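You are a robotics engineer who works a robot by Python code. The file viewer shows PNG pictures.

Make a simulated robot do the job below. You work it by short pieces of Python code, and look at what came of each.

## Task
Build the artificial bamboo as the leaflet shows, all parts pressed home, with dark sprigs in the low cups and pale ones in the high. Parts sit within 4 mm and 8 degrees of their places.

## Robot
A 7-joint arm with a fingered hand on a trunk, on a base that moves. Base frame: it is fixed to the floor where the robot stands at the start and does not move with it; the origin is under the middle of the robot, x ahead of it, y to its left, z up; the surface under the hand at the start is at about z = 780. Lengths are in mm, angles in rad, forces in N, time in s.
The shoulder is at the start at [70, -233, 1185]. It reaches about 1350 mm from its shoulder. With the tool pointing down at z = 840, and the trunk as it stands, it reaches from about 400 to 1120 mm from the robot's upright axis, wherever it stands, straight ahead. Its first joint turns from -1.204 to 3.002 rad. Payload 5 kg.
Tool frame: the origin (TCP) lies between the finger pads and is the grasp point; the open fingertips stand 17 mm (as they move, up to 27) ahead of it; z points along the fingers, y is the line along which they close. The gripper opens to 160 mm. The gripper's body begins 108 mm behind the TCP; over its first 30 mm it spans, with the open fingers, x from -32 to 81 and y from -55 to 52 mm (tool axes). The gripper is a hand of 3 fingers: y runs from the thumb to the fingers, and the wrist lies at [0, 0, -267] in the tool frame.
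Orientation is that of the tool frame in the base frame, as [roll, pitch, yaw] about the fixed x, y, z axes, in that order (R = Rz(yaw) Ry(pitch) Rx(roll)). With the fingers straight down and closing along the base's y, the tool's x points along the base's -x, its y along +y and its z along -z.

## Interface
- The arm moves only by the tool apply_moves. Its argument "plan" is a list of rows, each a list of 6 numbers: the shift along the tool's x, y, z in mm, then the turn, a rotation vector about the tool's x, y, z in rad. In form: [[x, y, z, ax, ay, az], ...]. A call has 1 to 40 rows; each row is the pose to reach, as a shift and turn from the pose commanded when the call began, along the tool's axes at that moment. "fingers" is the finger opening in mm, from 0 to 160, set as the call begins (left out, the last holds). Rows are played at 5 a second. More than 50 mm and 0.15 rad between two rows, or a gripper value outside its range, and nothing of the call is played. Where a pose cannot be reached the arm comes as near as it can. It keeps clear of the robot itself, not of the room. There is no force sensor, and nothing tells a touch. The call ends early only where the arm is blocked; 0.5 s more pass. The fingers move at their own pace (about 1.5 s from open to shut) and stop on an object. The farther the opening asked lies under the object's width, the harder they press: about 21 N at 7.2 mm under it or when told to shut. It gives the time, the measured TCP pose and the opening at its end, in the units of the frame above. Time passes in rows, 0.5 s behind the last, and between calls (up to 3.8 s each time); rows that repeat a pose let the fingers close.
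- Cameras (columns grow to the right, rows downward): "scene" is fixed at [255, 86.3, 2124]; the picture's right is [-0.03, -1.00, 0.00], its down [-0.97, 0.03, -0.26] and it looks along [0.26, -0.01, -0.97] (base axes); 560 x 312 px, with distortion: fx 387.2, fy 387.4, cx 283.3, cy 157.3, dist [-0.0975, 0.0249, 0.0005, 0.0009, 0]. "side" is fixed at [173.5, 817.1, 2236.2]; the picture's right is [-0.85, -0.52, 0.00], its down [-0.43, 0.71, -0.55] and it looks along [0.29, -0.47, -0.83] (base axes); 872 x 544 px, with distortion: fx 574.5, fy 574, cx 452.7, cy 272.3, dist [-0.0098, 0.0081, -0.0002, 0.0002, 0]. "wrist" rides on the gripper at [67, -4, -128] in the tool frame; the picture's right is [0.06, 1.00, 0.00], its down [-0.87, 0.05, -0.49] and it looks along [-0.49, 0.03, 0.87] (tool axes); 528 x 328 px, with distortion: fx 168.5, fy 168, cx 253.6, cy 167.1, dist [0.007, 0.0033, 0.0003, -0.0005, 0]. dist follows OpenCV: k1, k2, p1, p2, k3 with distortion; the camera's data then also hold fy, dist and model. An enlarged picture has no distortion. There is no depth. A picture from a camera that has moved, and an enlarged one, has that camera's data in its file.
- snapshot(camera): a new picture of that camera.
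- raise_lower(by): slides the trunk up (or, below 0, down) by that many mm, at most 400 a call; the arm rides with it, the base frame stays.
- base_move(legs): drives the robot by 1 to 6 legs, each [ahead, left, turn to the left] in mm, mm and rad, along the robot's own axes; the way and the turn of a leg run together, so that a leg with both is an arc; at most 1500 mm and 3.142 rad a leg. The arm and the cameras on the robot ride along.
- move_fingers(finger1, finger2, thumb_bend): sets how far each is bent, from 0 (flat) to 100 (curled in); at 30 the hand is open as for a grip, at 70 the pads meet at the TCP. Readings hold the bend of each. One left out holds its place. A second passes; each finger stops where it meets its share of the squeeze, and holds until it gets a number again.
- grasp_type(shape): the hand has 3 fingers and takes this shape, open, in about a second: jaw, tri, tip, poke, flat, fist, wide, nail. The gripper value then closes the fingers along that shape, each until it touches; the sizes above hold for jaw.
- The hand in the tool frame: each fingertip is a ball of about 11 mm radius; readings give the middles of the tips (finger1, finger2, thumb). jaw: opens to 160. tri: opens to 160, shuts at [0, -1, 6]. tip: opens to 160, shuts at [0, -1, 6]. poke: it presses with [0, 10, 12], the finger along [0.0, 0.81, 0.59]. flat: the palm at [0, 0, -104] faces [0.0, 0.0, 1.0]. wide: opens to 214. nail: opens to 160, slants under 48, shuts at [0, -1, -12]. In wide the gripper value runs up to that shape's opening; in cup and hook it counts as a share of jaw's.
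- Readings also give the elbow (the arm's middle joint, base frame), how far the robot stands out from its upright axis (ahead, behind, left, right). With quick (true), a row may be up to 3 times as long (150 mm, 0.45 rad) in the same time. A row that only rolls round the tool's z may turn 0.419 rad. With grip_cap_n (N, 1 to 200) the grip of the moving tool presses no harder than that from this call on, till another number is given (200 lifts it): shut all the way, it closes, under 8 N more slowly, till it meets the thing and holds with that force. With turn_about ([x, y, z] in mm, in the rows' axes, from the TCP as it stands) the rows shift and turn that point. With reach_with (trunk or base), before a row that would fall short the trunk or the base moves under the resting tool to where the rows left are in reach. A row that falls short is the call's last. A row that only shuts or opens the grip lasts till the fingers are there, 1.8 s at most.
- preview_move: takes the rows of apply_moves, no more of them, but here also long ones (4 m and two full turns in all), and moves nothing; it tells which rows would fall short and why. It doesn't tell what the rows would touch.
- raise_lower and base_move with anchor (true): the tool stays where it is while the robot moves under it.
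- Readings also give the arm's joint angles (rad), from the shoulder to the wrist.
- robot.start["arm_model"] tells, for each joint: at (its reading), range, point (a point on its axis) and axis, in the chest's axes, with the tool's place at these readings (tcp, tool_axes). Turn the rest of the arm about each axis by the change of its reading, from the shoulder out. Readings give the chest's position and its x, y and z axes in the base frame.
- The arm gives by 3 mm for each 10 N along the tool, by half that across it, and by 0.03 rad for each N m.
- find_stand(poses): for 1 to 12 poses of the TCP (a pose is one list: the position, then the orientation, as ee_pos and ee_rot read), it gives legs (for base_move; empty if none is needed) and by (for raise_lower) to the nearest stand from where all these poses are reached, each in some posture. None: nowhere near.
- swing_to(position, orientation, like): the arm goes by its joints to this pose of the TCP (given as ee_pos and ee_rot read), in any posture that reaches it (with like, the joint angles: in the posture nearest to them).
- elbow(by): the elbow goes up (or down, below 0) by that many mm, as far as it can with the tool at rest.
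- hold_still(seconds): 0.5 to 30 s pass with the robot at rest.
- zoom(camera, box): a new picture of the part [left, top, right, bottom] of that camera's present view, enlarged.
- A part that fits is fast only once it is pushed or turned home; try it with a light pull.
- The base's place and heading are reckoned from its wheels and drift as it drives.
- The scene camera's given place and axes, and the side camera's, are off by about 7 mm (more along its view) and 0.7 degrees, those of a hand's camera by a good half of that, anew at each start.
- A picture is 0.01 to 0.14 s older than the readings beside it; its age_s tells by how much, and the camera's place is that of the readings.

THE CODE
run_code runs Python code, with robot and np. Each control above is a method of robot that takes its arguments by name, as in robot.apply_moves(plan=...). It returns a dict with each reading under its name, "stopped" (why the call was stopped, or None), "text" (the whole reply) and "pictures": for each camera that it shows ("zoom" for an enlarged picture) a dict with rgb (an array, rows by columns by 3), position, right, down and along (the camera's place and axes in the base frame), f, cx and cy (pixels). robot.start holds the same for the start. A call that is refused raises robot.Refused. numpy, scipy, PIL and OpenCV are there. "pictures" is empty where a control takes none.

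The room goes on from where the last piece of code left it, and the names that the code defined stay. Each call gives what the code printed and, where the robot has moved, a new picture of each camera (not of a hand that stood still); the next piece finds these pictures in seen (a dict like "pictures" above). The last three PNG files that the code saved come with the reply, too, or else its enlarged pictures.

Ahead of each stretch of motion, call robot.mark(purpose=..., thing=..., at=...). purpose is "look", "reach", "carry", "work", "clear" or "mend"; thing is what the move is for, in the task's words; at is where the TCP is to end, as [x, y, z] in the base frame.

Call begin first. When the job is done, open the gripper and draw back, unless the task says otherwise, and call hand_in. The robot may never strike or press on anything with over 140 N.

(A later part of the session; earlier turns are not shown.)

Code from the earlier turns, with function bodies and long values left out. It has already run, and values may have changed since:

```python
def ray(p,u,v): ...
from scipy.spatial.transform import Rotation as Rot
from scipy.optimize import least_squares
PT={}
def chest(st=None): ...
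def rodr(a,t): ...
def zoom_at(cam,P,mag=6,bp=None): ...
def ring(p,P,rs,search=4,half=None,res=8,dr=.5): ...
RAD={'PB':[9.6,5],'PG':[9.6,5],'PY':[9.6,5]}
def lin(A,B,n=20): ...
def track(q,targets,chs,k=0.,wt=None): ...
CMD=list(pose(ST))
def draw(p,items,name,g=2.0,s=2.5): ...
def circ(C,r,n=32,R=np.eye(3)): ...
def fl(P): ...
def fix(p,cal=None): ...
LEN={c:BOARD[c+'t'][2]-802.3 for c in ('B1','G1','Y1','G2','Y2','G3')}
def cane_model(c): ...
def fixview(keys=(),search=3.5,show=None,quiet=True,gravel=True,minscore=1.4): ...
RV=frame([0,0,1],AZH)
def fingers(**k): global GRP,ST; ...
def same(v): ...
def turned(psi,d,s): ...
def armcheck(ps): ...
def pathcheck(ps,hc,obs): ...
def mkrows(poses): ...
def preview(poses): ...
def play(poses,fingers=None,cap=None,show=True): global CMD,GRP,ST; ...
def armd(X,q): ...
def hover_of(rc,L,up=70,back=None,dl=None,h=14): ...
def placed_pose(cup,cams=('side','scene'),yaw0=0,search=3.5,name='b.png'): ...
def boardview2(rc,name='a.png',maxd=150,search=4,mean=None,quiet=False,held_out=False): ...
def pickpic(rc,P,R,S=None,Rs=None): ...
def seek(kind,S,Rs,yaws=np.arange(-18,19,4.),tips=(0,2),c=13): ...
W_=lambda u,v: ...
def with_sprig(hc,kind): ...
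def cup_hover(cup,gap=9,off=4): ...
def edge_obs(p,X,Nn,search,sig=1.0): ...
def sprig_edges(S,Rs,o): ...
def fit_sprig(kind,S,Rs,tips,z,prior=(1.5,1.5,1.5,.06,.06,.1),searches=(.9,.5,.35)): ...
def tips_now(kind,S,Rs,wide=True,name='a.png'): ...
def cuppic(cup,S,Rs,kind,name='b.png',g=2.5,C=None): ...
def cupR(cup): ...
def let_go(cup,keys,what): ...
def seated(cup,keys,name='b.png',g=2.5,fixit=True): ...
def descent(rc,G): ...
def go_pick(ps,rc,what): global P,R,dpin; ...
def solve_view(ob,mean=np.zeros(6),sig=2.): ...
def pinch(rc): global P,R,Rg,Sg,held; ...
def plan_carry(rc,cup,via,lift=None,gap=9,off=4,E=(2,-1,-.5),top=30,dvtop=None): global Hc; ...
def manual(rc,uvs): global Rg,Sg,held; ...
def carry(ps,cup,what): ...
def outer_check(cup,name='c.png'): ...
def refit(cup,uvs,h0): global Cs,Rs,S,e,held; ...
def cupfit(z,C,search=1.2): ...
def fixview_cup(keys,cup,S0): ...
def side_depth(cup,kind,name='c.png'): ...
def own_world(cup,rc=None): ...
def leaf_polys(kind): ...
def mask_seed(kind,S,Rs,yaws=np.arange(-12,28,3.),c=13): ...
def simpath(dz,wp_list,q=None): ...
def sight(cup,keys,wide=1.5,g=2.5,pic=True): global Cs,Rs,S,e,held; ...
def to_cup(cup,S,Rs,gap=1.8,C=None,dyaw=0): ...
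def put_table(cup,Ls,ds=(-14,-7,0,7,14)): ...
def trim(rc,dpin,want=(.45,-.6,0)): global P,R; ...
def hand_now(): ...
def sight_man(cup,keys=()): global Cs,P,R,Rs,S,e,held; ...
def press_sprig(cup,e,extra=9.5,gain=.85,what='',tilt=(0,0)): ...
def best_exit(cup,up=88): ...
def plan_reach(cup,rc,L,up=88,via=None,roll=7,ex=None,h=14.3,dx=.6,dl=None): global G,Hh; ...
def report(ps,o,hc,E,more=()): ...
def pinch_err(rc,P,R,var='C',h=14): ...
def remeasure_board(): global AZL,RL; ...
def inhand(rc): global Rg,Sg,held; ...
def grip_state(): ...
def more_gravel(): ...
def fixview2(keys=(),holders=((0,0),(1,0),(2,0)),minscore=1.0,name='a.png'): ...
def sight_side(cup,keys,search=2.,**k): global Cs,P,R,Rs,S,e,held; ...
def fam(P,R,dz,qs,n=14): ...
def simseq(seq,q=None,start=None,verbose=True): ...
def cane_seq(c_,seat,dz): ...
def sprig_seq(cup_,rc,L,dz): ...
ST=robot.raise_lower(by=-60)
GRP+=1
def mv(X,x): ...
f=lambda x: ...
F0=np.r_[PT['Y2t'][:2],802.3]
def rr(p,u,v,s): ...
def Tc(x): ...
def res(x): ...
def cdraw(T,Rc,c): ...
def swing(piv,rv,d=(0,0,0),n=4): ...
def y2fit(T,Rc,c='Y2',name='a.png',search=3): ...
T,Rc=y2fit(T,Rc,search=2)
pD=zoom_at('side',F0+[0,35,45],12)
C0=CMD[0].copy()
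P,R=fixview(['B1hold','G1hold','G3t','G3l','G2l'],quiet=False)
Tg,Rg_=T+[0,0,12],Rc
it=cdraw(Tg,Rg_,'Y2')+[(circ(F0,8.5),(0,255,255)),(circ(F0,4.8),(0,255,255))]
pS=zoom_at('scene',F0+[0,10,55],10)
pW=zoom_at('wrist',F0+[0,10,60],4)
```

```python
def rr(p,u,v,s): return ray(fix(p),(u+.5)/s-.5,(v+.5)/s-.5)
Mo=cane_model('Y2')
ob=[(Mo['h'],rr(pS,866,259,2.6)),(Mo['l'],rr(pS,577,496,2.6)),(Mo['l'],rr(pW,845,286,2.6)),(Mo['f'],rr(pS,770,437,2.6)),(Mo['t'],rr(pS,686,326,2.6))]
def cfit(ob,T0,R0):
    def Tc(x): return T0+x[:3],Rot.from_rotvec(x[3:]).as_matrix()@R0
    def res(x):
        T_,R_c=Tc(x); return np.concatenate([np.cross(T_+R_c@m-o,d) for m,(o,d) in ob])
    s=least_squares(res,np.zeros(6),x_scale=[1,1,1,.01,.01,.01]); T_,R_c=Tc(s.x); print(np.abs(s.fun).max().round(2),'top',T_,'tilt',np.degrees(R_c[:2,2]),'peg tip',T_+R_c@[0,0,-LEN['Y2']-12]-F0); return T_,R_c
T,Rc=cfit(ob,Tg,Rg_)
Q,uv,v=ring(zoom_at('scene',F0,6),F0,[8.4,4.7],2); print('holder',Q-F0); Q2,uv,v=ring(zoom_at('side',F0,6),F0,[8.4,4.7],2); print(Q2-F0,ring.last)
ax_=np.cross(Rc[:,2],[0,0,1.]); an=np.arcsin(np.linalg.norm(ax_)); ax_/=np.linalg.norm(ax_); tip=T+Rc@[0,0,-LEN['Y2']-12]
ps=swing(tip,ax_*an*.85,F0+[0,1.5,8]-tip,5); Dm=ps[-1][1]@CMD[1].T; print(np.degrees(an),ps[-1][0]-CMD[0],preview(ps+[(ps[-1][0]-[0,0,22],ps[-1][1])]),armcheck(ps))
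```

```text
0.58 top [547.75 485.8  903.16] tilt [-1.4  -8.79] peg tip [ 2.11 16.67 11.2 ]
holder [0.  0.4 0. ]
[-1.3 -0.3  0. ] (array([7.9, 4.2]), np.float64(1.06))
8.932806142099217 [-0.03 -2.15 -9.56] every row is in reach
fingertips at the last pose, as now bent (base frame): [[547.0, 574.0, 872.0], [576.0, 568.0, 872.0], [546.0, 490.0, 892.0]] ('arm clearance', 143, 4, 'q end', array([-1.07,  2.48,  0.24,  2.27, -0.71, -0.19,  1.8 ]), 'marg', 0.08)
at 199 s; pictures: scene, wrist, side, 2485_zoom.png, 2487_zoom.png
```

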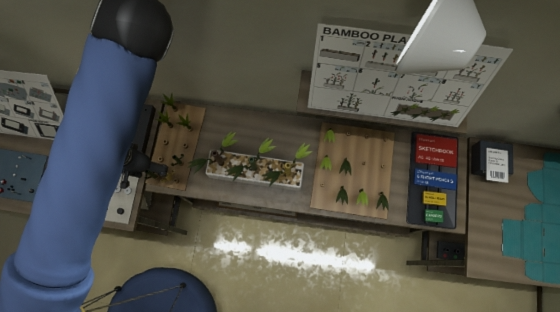

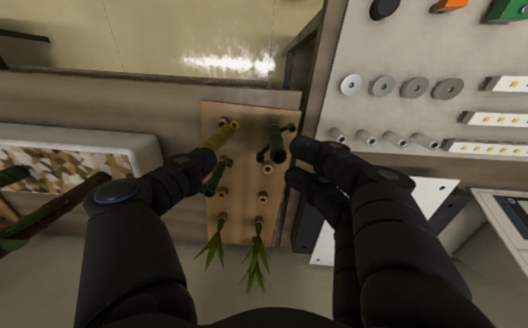

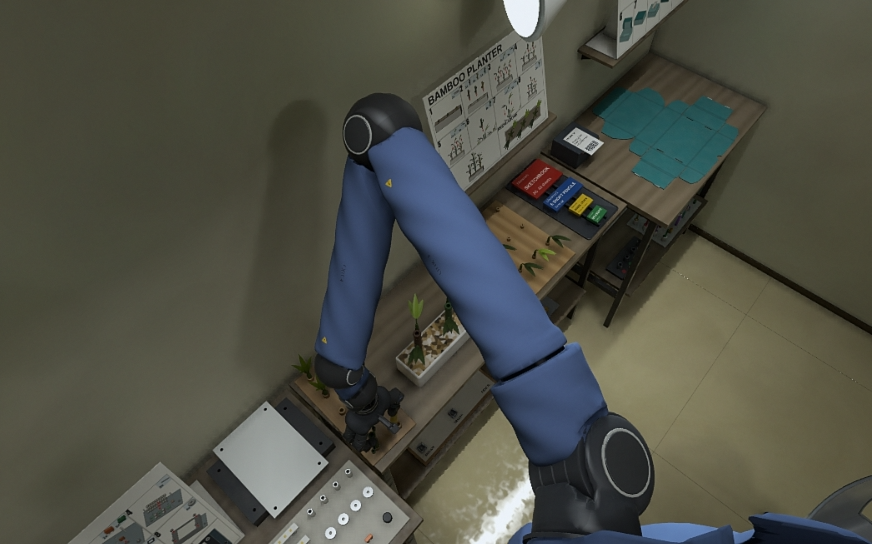

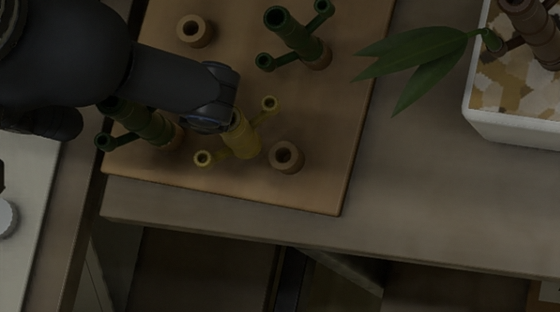

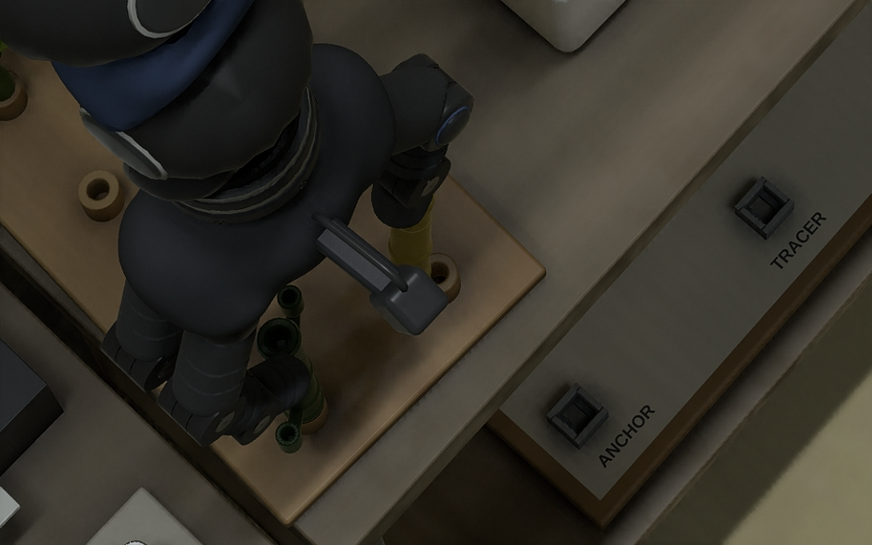

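```python
ST=robot.hold_still(seconds=1.2); GRP+=1; print(ST['bend'],ST['fingertips'])
P,R=fixview([])
Tg,Rg_=np.array([546,477.8,905.]),Rot.from_rotvec([np.radians(5.8),np.radians(-1.4),0]).as_matrix()@RV
T,Rc=y2fit(Tg,Rg_,search=5)
```

```text
[48.0, 48.0, 47.0] [[14.9, 54.7, 6.5], [-15.2, 55.8, 7.8], [0.2, -49.3, 1.6]]
view dev [ 1.55  0.86 -0.37] [1.2 4.  1.2] cost 17.8 gravel 6 rings 0 true [555.02 541.85 918.02] true-cmd [-0.87  3.16  0.75] [0. 3. 1.]
top [546.  477.8 905. ] tilt [-1.4  -5.79] yaw -55.5 foot [ 0.06  2.7  24.36] peg tip [ 0.35  3.92 12.43]
at 201 s; pictures: scene, wrist, side, c.png, a.png, b.png
```

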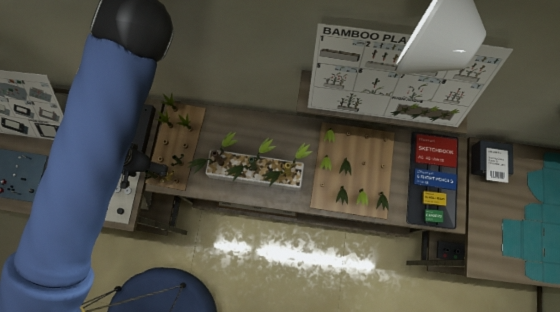

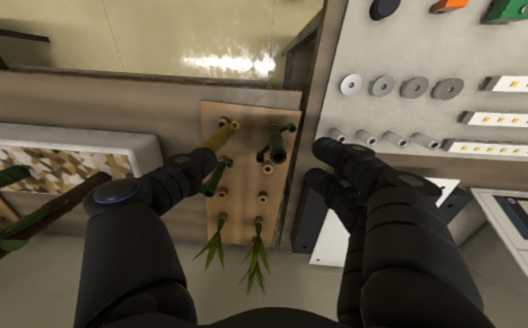

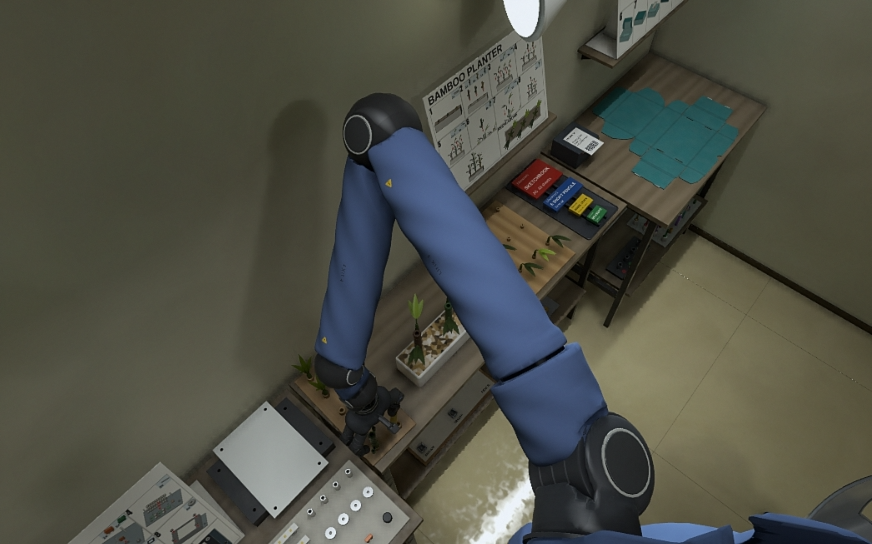

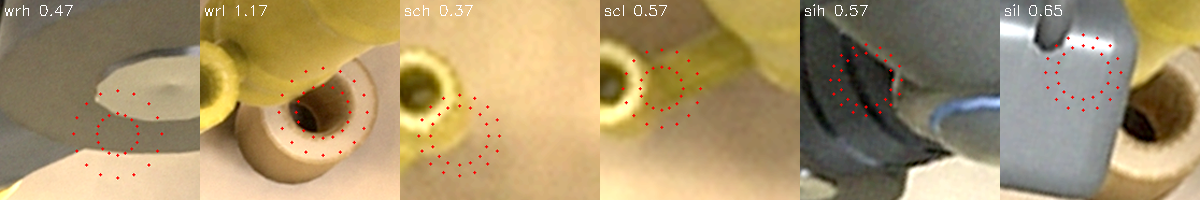

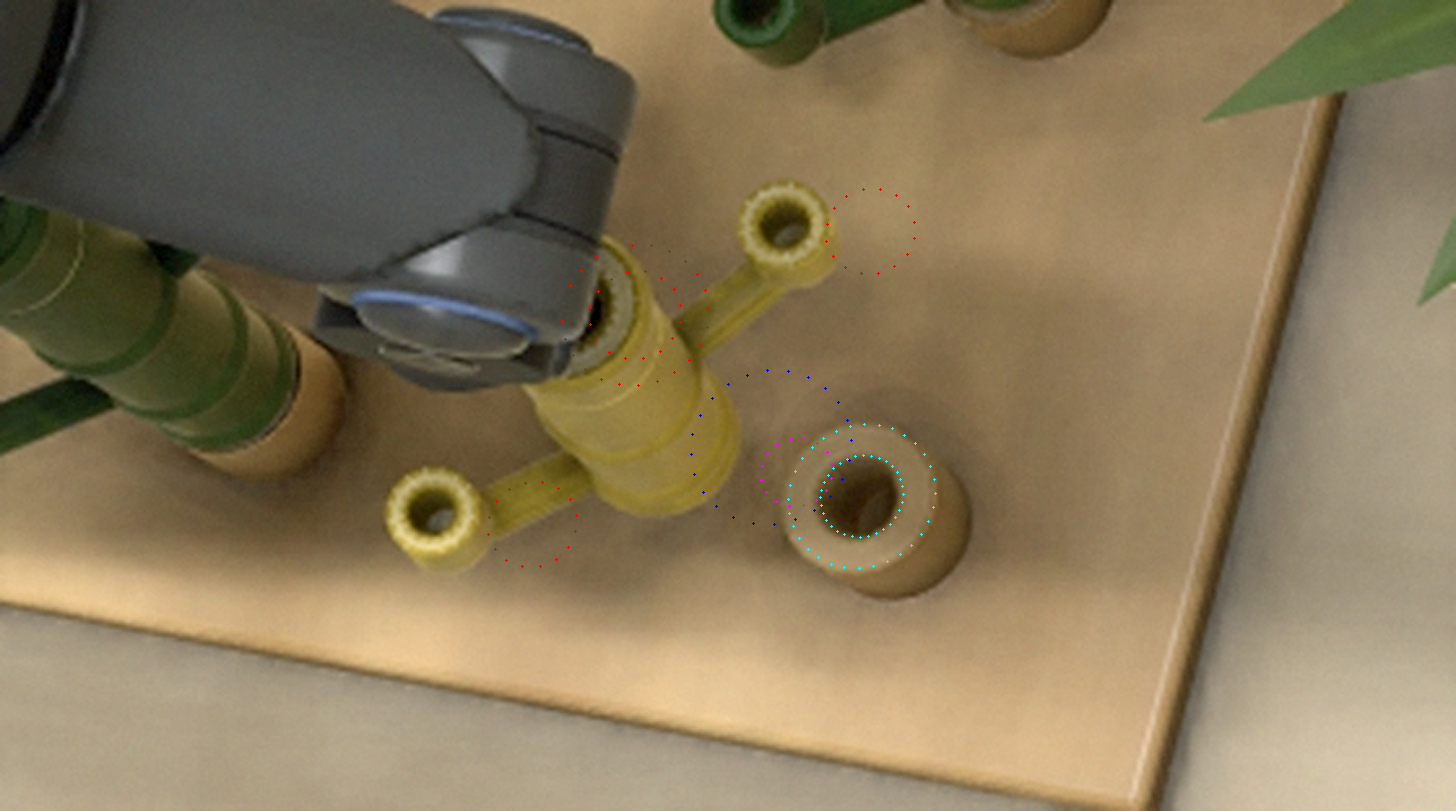

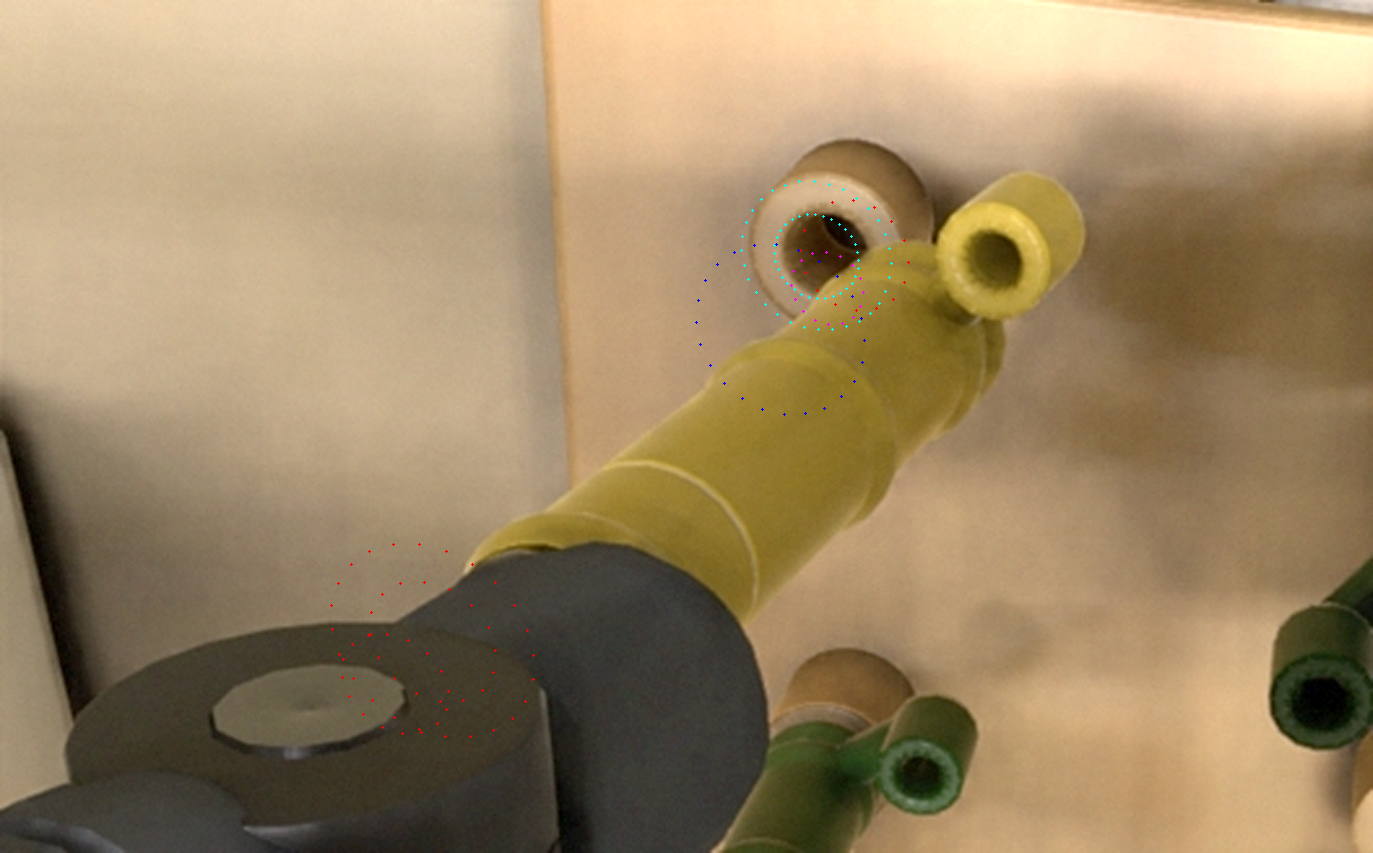

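```python
T,Rc=y2fit(np.array([547.5,486,904.]),Rot.from_rotvec([np.radians(9.),np.radians(-1.4),0]).as_matrix()@RV,search=3)
ax_=np.cross(Rc[:,2],[0,0,1.]); an=np.arcsin(np.linalg.norm(ax_)); ax_/=np.linalg.norm(ax_); tip=T+Rc@[0,0,-LEN['Y2']-12]
ps=swing(tip,ax_*an,F0+[0,.3,5]-tip,5); print(ps[-1][0]-CMD[0])
A=(ps[-1][0]-[0,0,17],ps[-1][1]); th=A[0]+A[1]@np.array([0,-52,14.]); xa=-A[1][:,0]; print(th,xa)
for deg in (5,10,15,20,25):
    Dm=rodr(xa,-np.radians(deg)); B=(th+Dm@(A[0]-th)+[0,7,0],Dm@A[1]); t=track(ST['joint angles'],ps+[A]+lin(A,B,5),chest(ST))[-1]
    print(deg,preview(ps+[A]+lin(A,B,5)).split('\n')[0],t[0].round(2),round(t[2],1))
```

```text
wrist l [0.1 1.3 0. ]
scene h [0.15 0.75 0.  ]
scene l [0.25 0.5  0.  ]
top [547.33 486.88 902.78] tilt [-2.4  -9.18] yaw -54.9 foot [ 2.77 16.45 22.81] peg tip [ 3.28 18.37 10.97]
[  0.98  -1.82 -14.06]
[547.02 483.99 883.68] [ 0.98 -0.18 -0.01]
5 would fall short: row 11 (row 11: joint 1, 2 at its end (1 is at the shoulder); short by 4.0 mm and 0.035 rad; another posture of the arm reaches the last pose; with reach_with the robot looks for a place from which the rows are in reach) [-1.15  2.56  0.28  2.21 -0.77 -0.13  1.86] 8.6
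10 would fall short: row 9, 10, 11 (row 9: joint 1, 2 at its end (1 is at the shoulder); short by 4.0 mm and 0.035 rad; another posture of the arm reaches the last pose; with reach_with the robot looks for a place from which the rows are in reach) [-1.15  2.56  0.3   2.2  -0.83 -0.09  1.86] 22.9
15 would fall short: row 9, 10, 11 (row 9: joint 1, 2 at its end (1 is at the shoulder); short by 7.0 mm and 0.087 rad; another posture of the arm reaches the last pose; with reach_with the robot looks for a place from which the rows are in reach) [-1.15  2.56  0.32  2.19 -0.88 -0.05  1.87] 36.9
20 would fall short: row 8, 9, 10, 11 (row 8: joint 1, 2 at its end (1 is at the shoulder); short by 5.0 mm and 0.07 rad; another posture of the arm reaches the last pose; with reach_with the robot looks for a place from which the rows are in reach) [-1.15  2.56  0.33  2.18 -0.92 -0.02  1.87] 50.6
25 would fall short: row 8, 9, 10, 11 (row 8: joint 1, 2 at its end (1 is at the shoulder); short by 7.0 mm and 0.105 rad; another posture of the arm reaches the last pose; with reach_with the robot looks for a place from which the rows are in reach) [-1.15  2.56  0.34  2.18 -0.97  0.    1.87] 64.1
at 201 s; pictures: scene, wrist, side, c.png, a.png, b.png
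```

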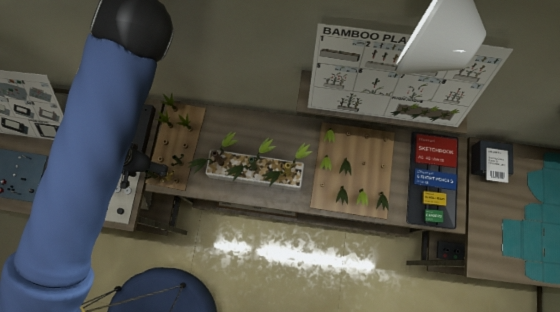

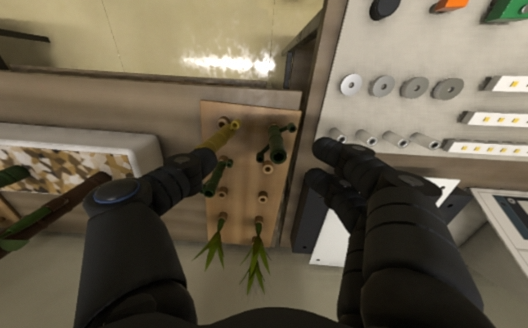

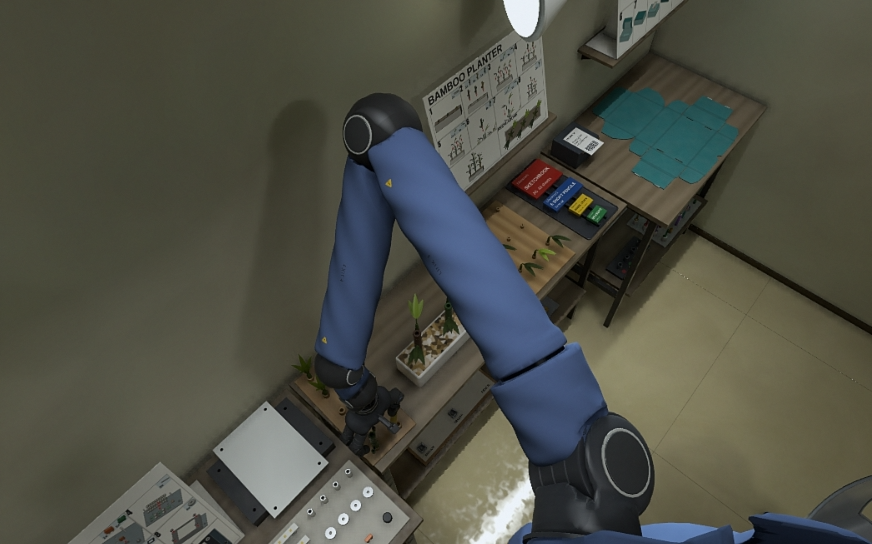

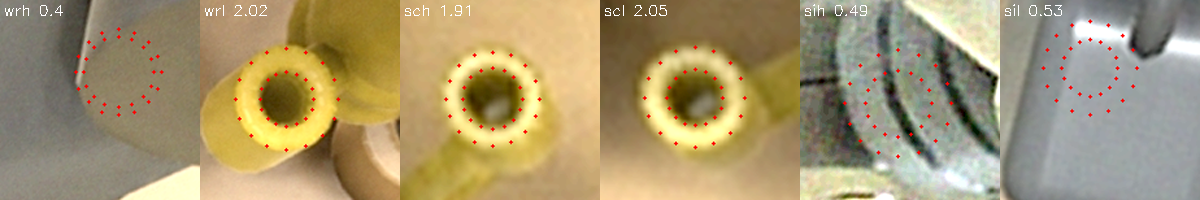

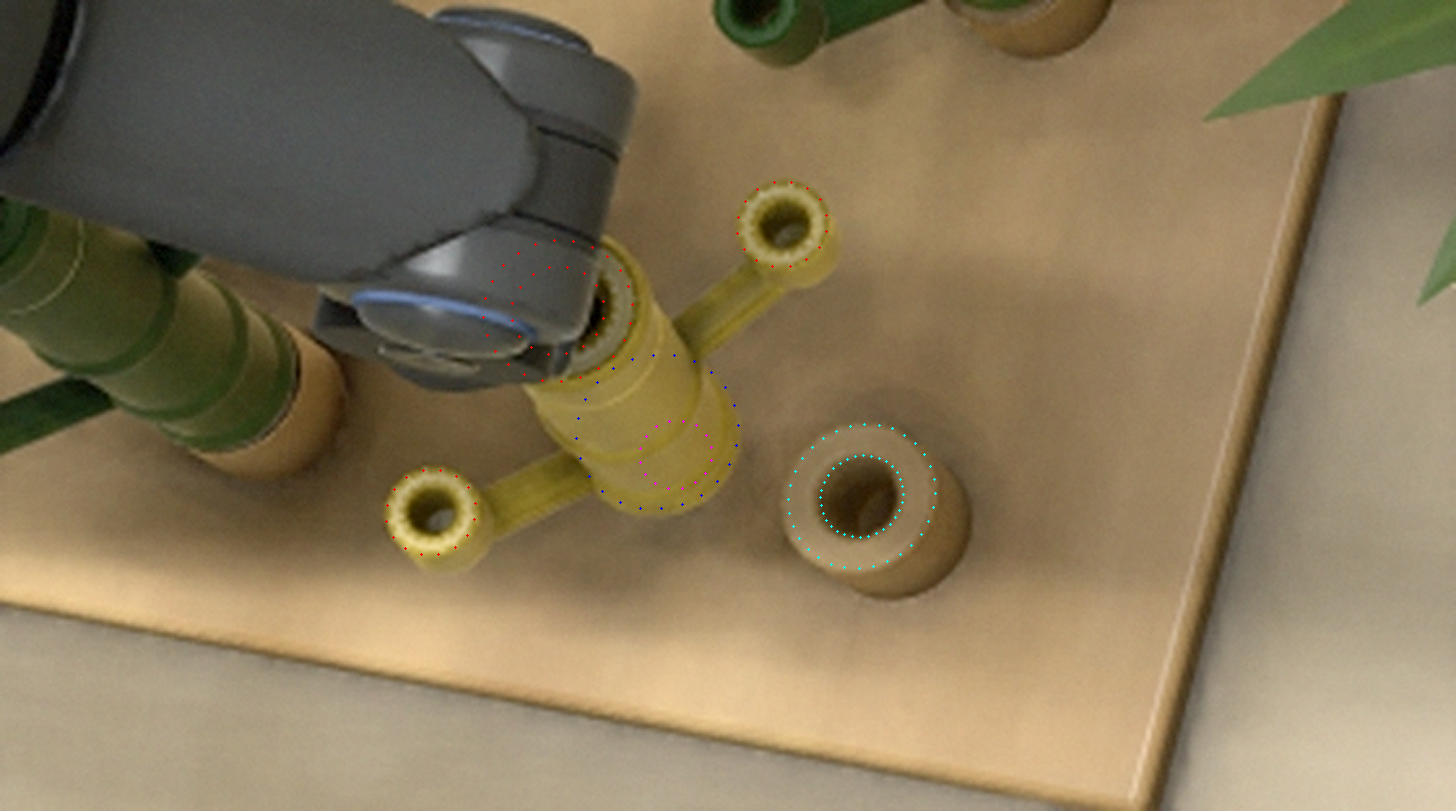

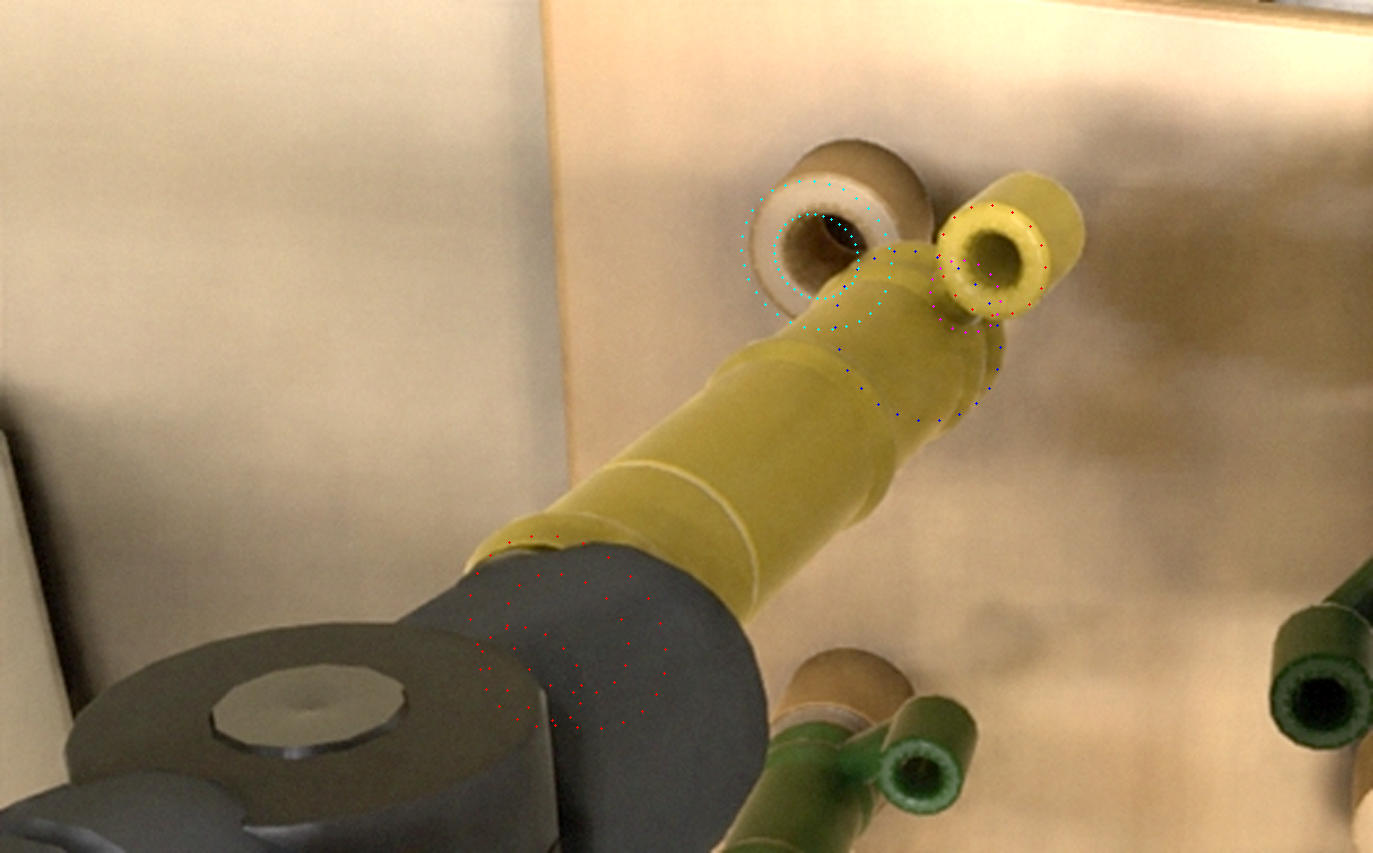

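```python
F0=F0+[0,.3,0]
T,Rc=np.array([547.5,486.4,903.]),Rot.from_rotvec([np.radians(9.0),np.radians(-1.8),0]).as_matrix()@RV
ax_=np.cross(Rc[:,2],[0,0,1.]); an=np.arcsin(np.linalg.norm(ax_)); ax_/=np.linalg.norm(ax_); tip=T+Rc@[0,0,-LEN['Y2']-12]; print(tip-F0)
ps=swing(tip,ax_*an*.75,F0+[0,0,5]-tip,6); t_=preview(ps+[(ps[-1][0]-[0,0,17],ps[-1][1])]); print(t_); assert t_.startswith('every row')
T1,Rc1,P1,R1_=T.copy(),Rc.copy(),P.copy(),R.copy()
robot.mark(purpose='mend',thing='medium yellow cane',at=fl(ps[-1][0]-[0,0,17])); play(ps); print(ST['bend'],ST['fingertips'])
P,R=fixview([]); Dm=R@R1_.T; T,Rc=P+Dm@(T1-P1),Dm@Rc1; print('rides: top',T,np.degrees(Rc[:2,2]),'peg',T+Rc@[0,0,-LEN['Y2']-12]-F0)
T,Rc=y2fit(T,Rc)
```

```text
[ 2.48 17.24 11.1 ]
every row is in reach
fingertips at the last pose, as now bent (base frame): [[550.0, 589.0, 872.0], [579.0, 584.0, 872.0], [546.0, 486.0, 895.0]]
t 202.2 rows 6 tcp [555.4 533.9 905.4] err [-0.41  0.45 -0.05] rot err(mrad) [ 1. -2. -0.] gap 89.2 q [-1.08  2.42  0.29  2.28 -0.77 -0.21  1.78] elb [ 618.  359. 1613.]
[48.0, 48.0, 47.0] [[14.9, 54.7, 6.5], [-15.2, 55.8, 7.8], [0.2, -49.3, 1.6]]
view dev [0.33 0.15 1.68] [ 0.4 -1.1  0.3] cost 3.6 gravel 7 rings 0 true [555.61 535.3  904.7 ] true-cmd [-0.2   1.85 -0.76] [ 2.  1. -0.]
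rides: top [547.8  478.5  896.38] [-0.55 -2.34] peg [ 0.8  -1.16  3.4 ]
wrist l [0.25 0.8  0.  ]
scene h [-0.25  2.25  0.  ]
scene l [0.   2.35 0.  ]
side l [0.   0.55 0.  ]
top [546.8  479.89 899.06] tilt [-0.99 -2.35] yaw -55.8 foot [ 0.3  -0.24 18.08] peg tip [0.51 0.26 6.09]
at 202 s; pictures: scene, wrist, side, c.png, a.png, b.png
```

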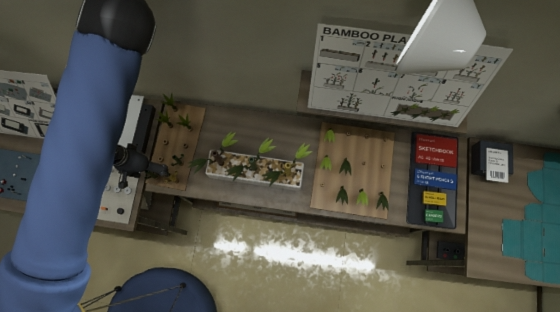

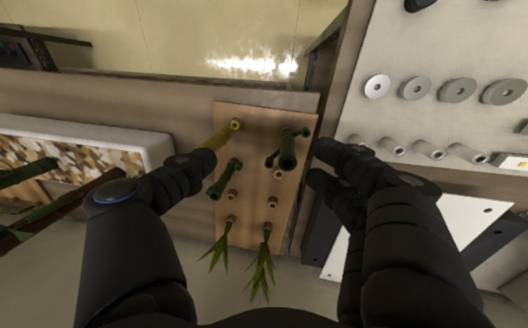

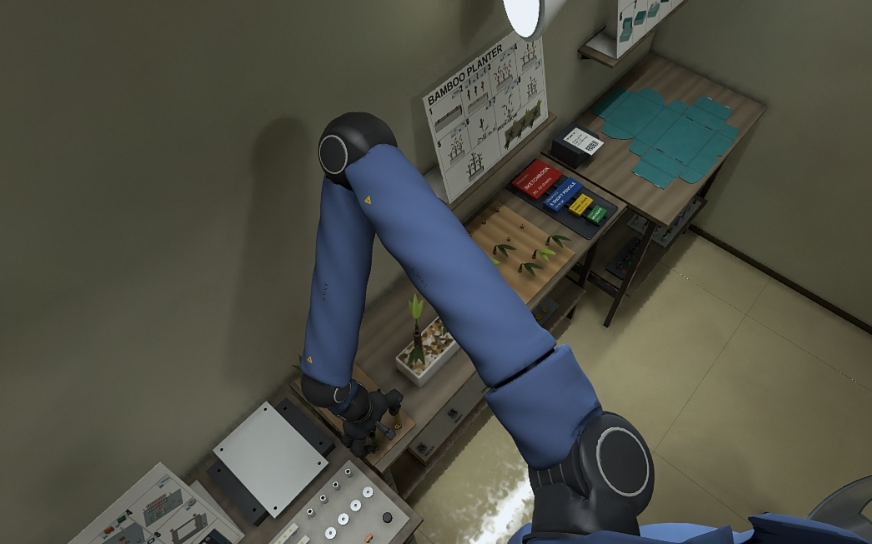

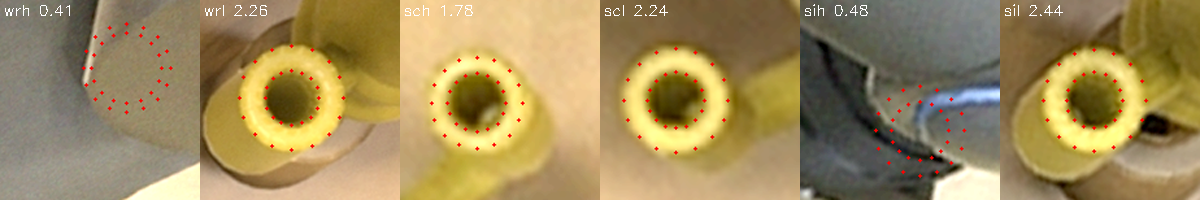

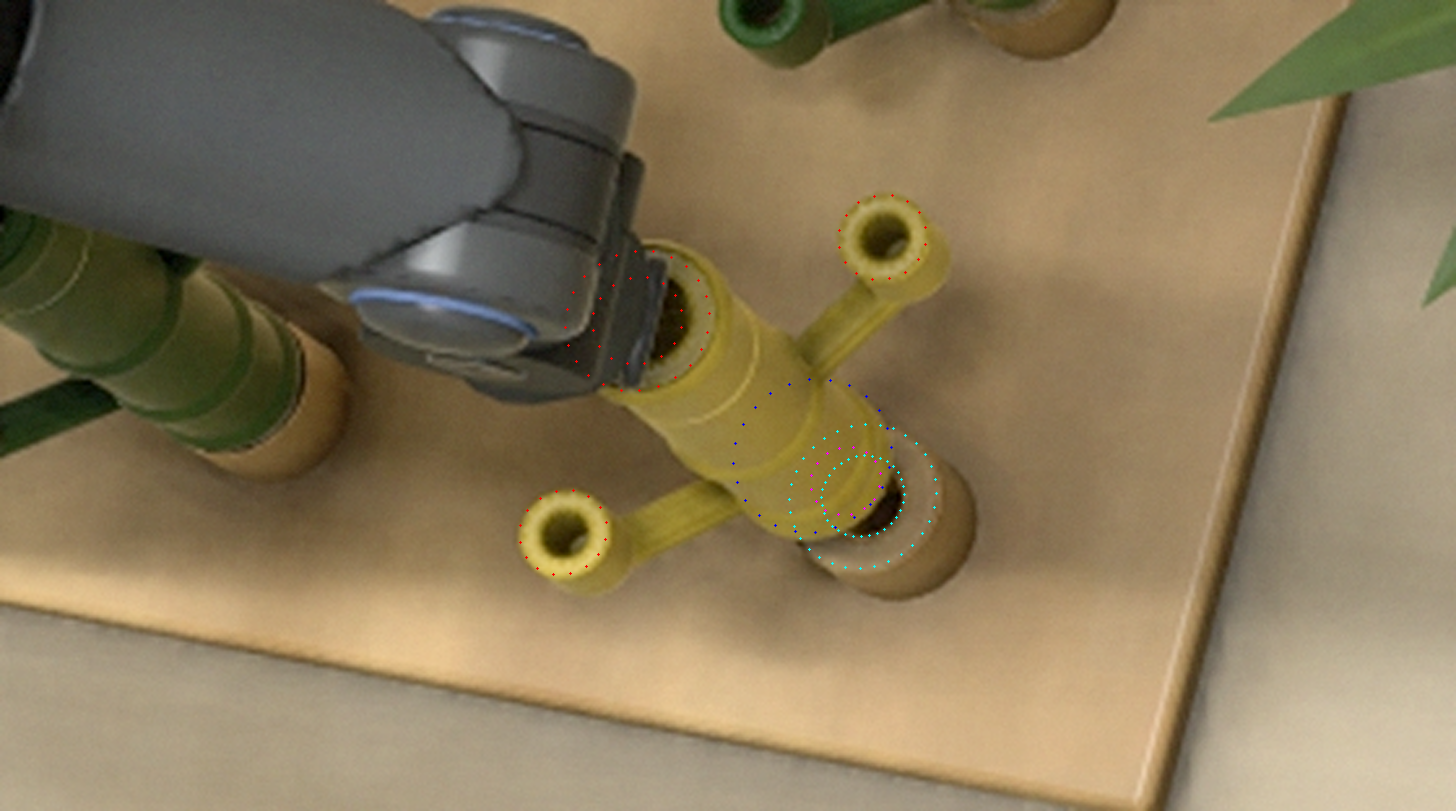

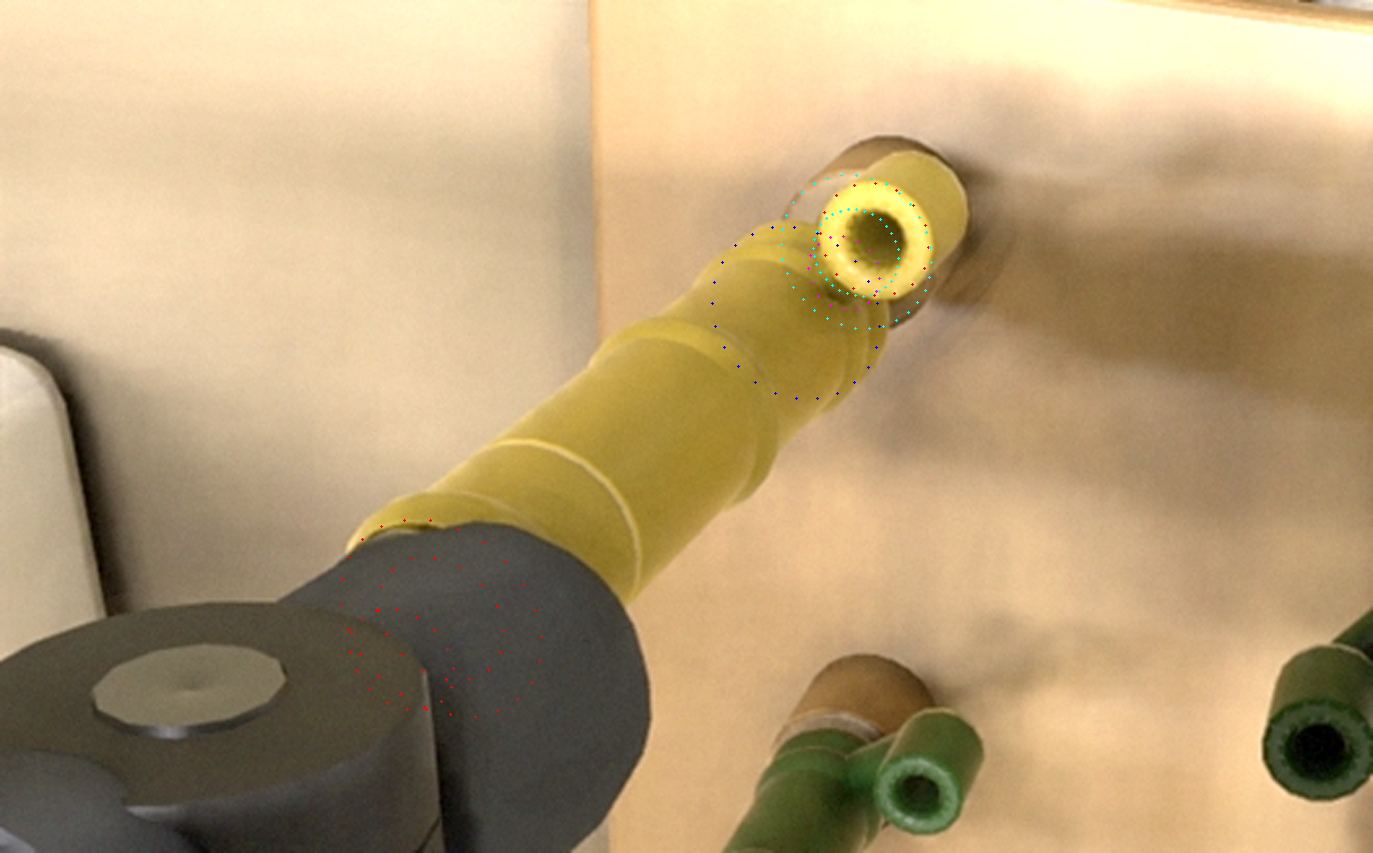

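```python
C0=CMD[0].copy(); ps=[(C0+[-.3,0,-z],CMD[1]) for z in (3,6,9.5,13,16,17.5)]
T1,Rc1,P1,R1_=T.copy(),Rc.copy(),P.copy(),R.copy(); play(ps); print(ST['fingertips'])
P,R=fixview([]); Dm=R@R1_.T; T,Rc=P+Dm@(T1-P1),Dm@Rc1; print('rides: top',T,np.degrees(Rc[:2,2]),'foot',T+Rc@[0,0,-LEN['Y2']]-F0)
T,Rc=y2fit(T,Rc); print('thumb-top',P+R@np.array(ST['fingertips'][2])-T)
def boardcheck():
    for k in ('B1hold','G1hold','Y1hold','G3t','G2l'):
        Q,uv,v=ring(zoom_at('scene',PT[k],6),PT[k],RAD[k],5); print(k,(Q-PT[k])[:2],ring.last[1],end='; ')
    print()
boardcheck()
```

```text
t 203.7 rows 6 tcp [555.2 534.1 888.3] err [-0.31  0.65  0.35] rot err(mrad) [ 0. -3. -0.] gap 89.6 q [-1.12  2.43  0.29  2.26 -0.76 -0.23  1.78] elb [ 623.  367. 1598.]
[[14.9, 54.7, 6.5], [-15.2, 55.8, 7.8], [0.2, -49.3, 1.6]]
view dev [1.21 1.35 0.81] [-1.  -0.4 -1.8] cost 4.0 gravel 6 rings 0 true [555.98 535.46 886.47] true-cmd [ 0.47  2.   -1.49] [-1.  1. -0.]
rides: top [547.18 480.03 880.98] [-1.   -2.19] foot [ 0.69 -0.31 -0.01]
wrist l [-0.1 -0.4  0. ]
scene h [ 0.05 -0.1   0.  ]
scene l [-0.15 -0.15  0.  ]
side l [-0.2  -0.85  0.  ]
top [547.21 479.82 881.63] tilt [-0.62 -1.96] yaw -55.8 foot [ 0.2  -0.84  0.62] peg tip [  0.33  -0.43 -11.37]
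thumb-top [-0.37  7.65 11.66]
B1hold [0.15 0.05] 1.97; G1hold [-0.3  0. ] 1.73; Y1hold [0.35 0.15] 2.01; G3t [-0.15 -0.35] 1.78; G2l [0.55 0.5 ] 1.42;
at 204 s; pictures: scene, wrist, side, c.png, a.png, b.png
```

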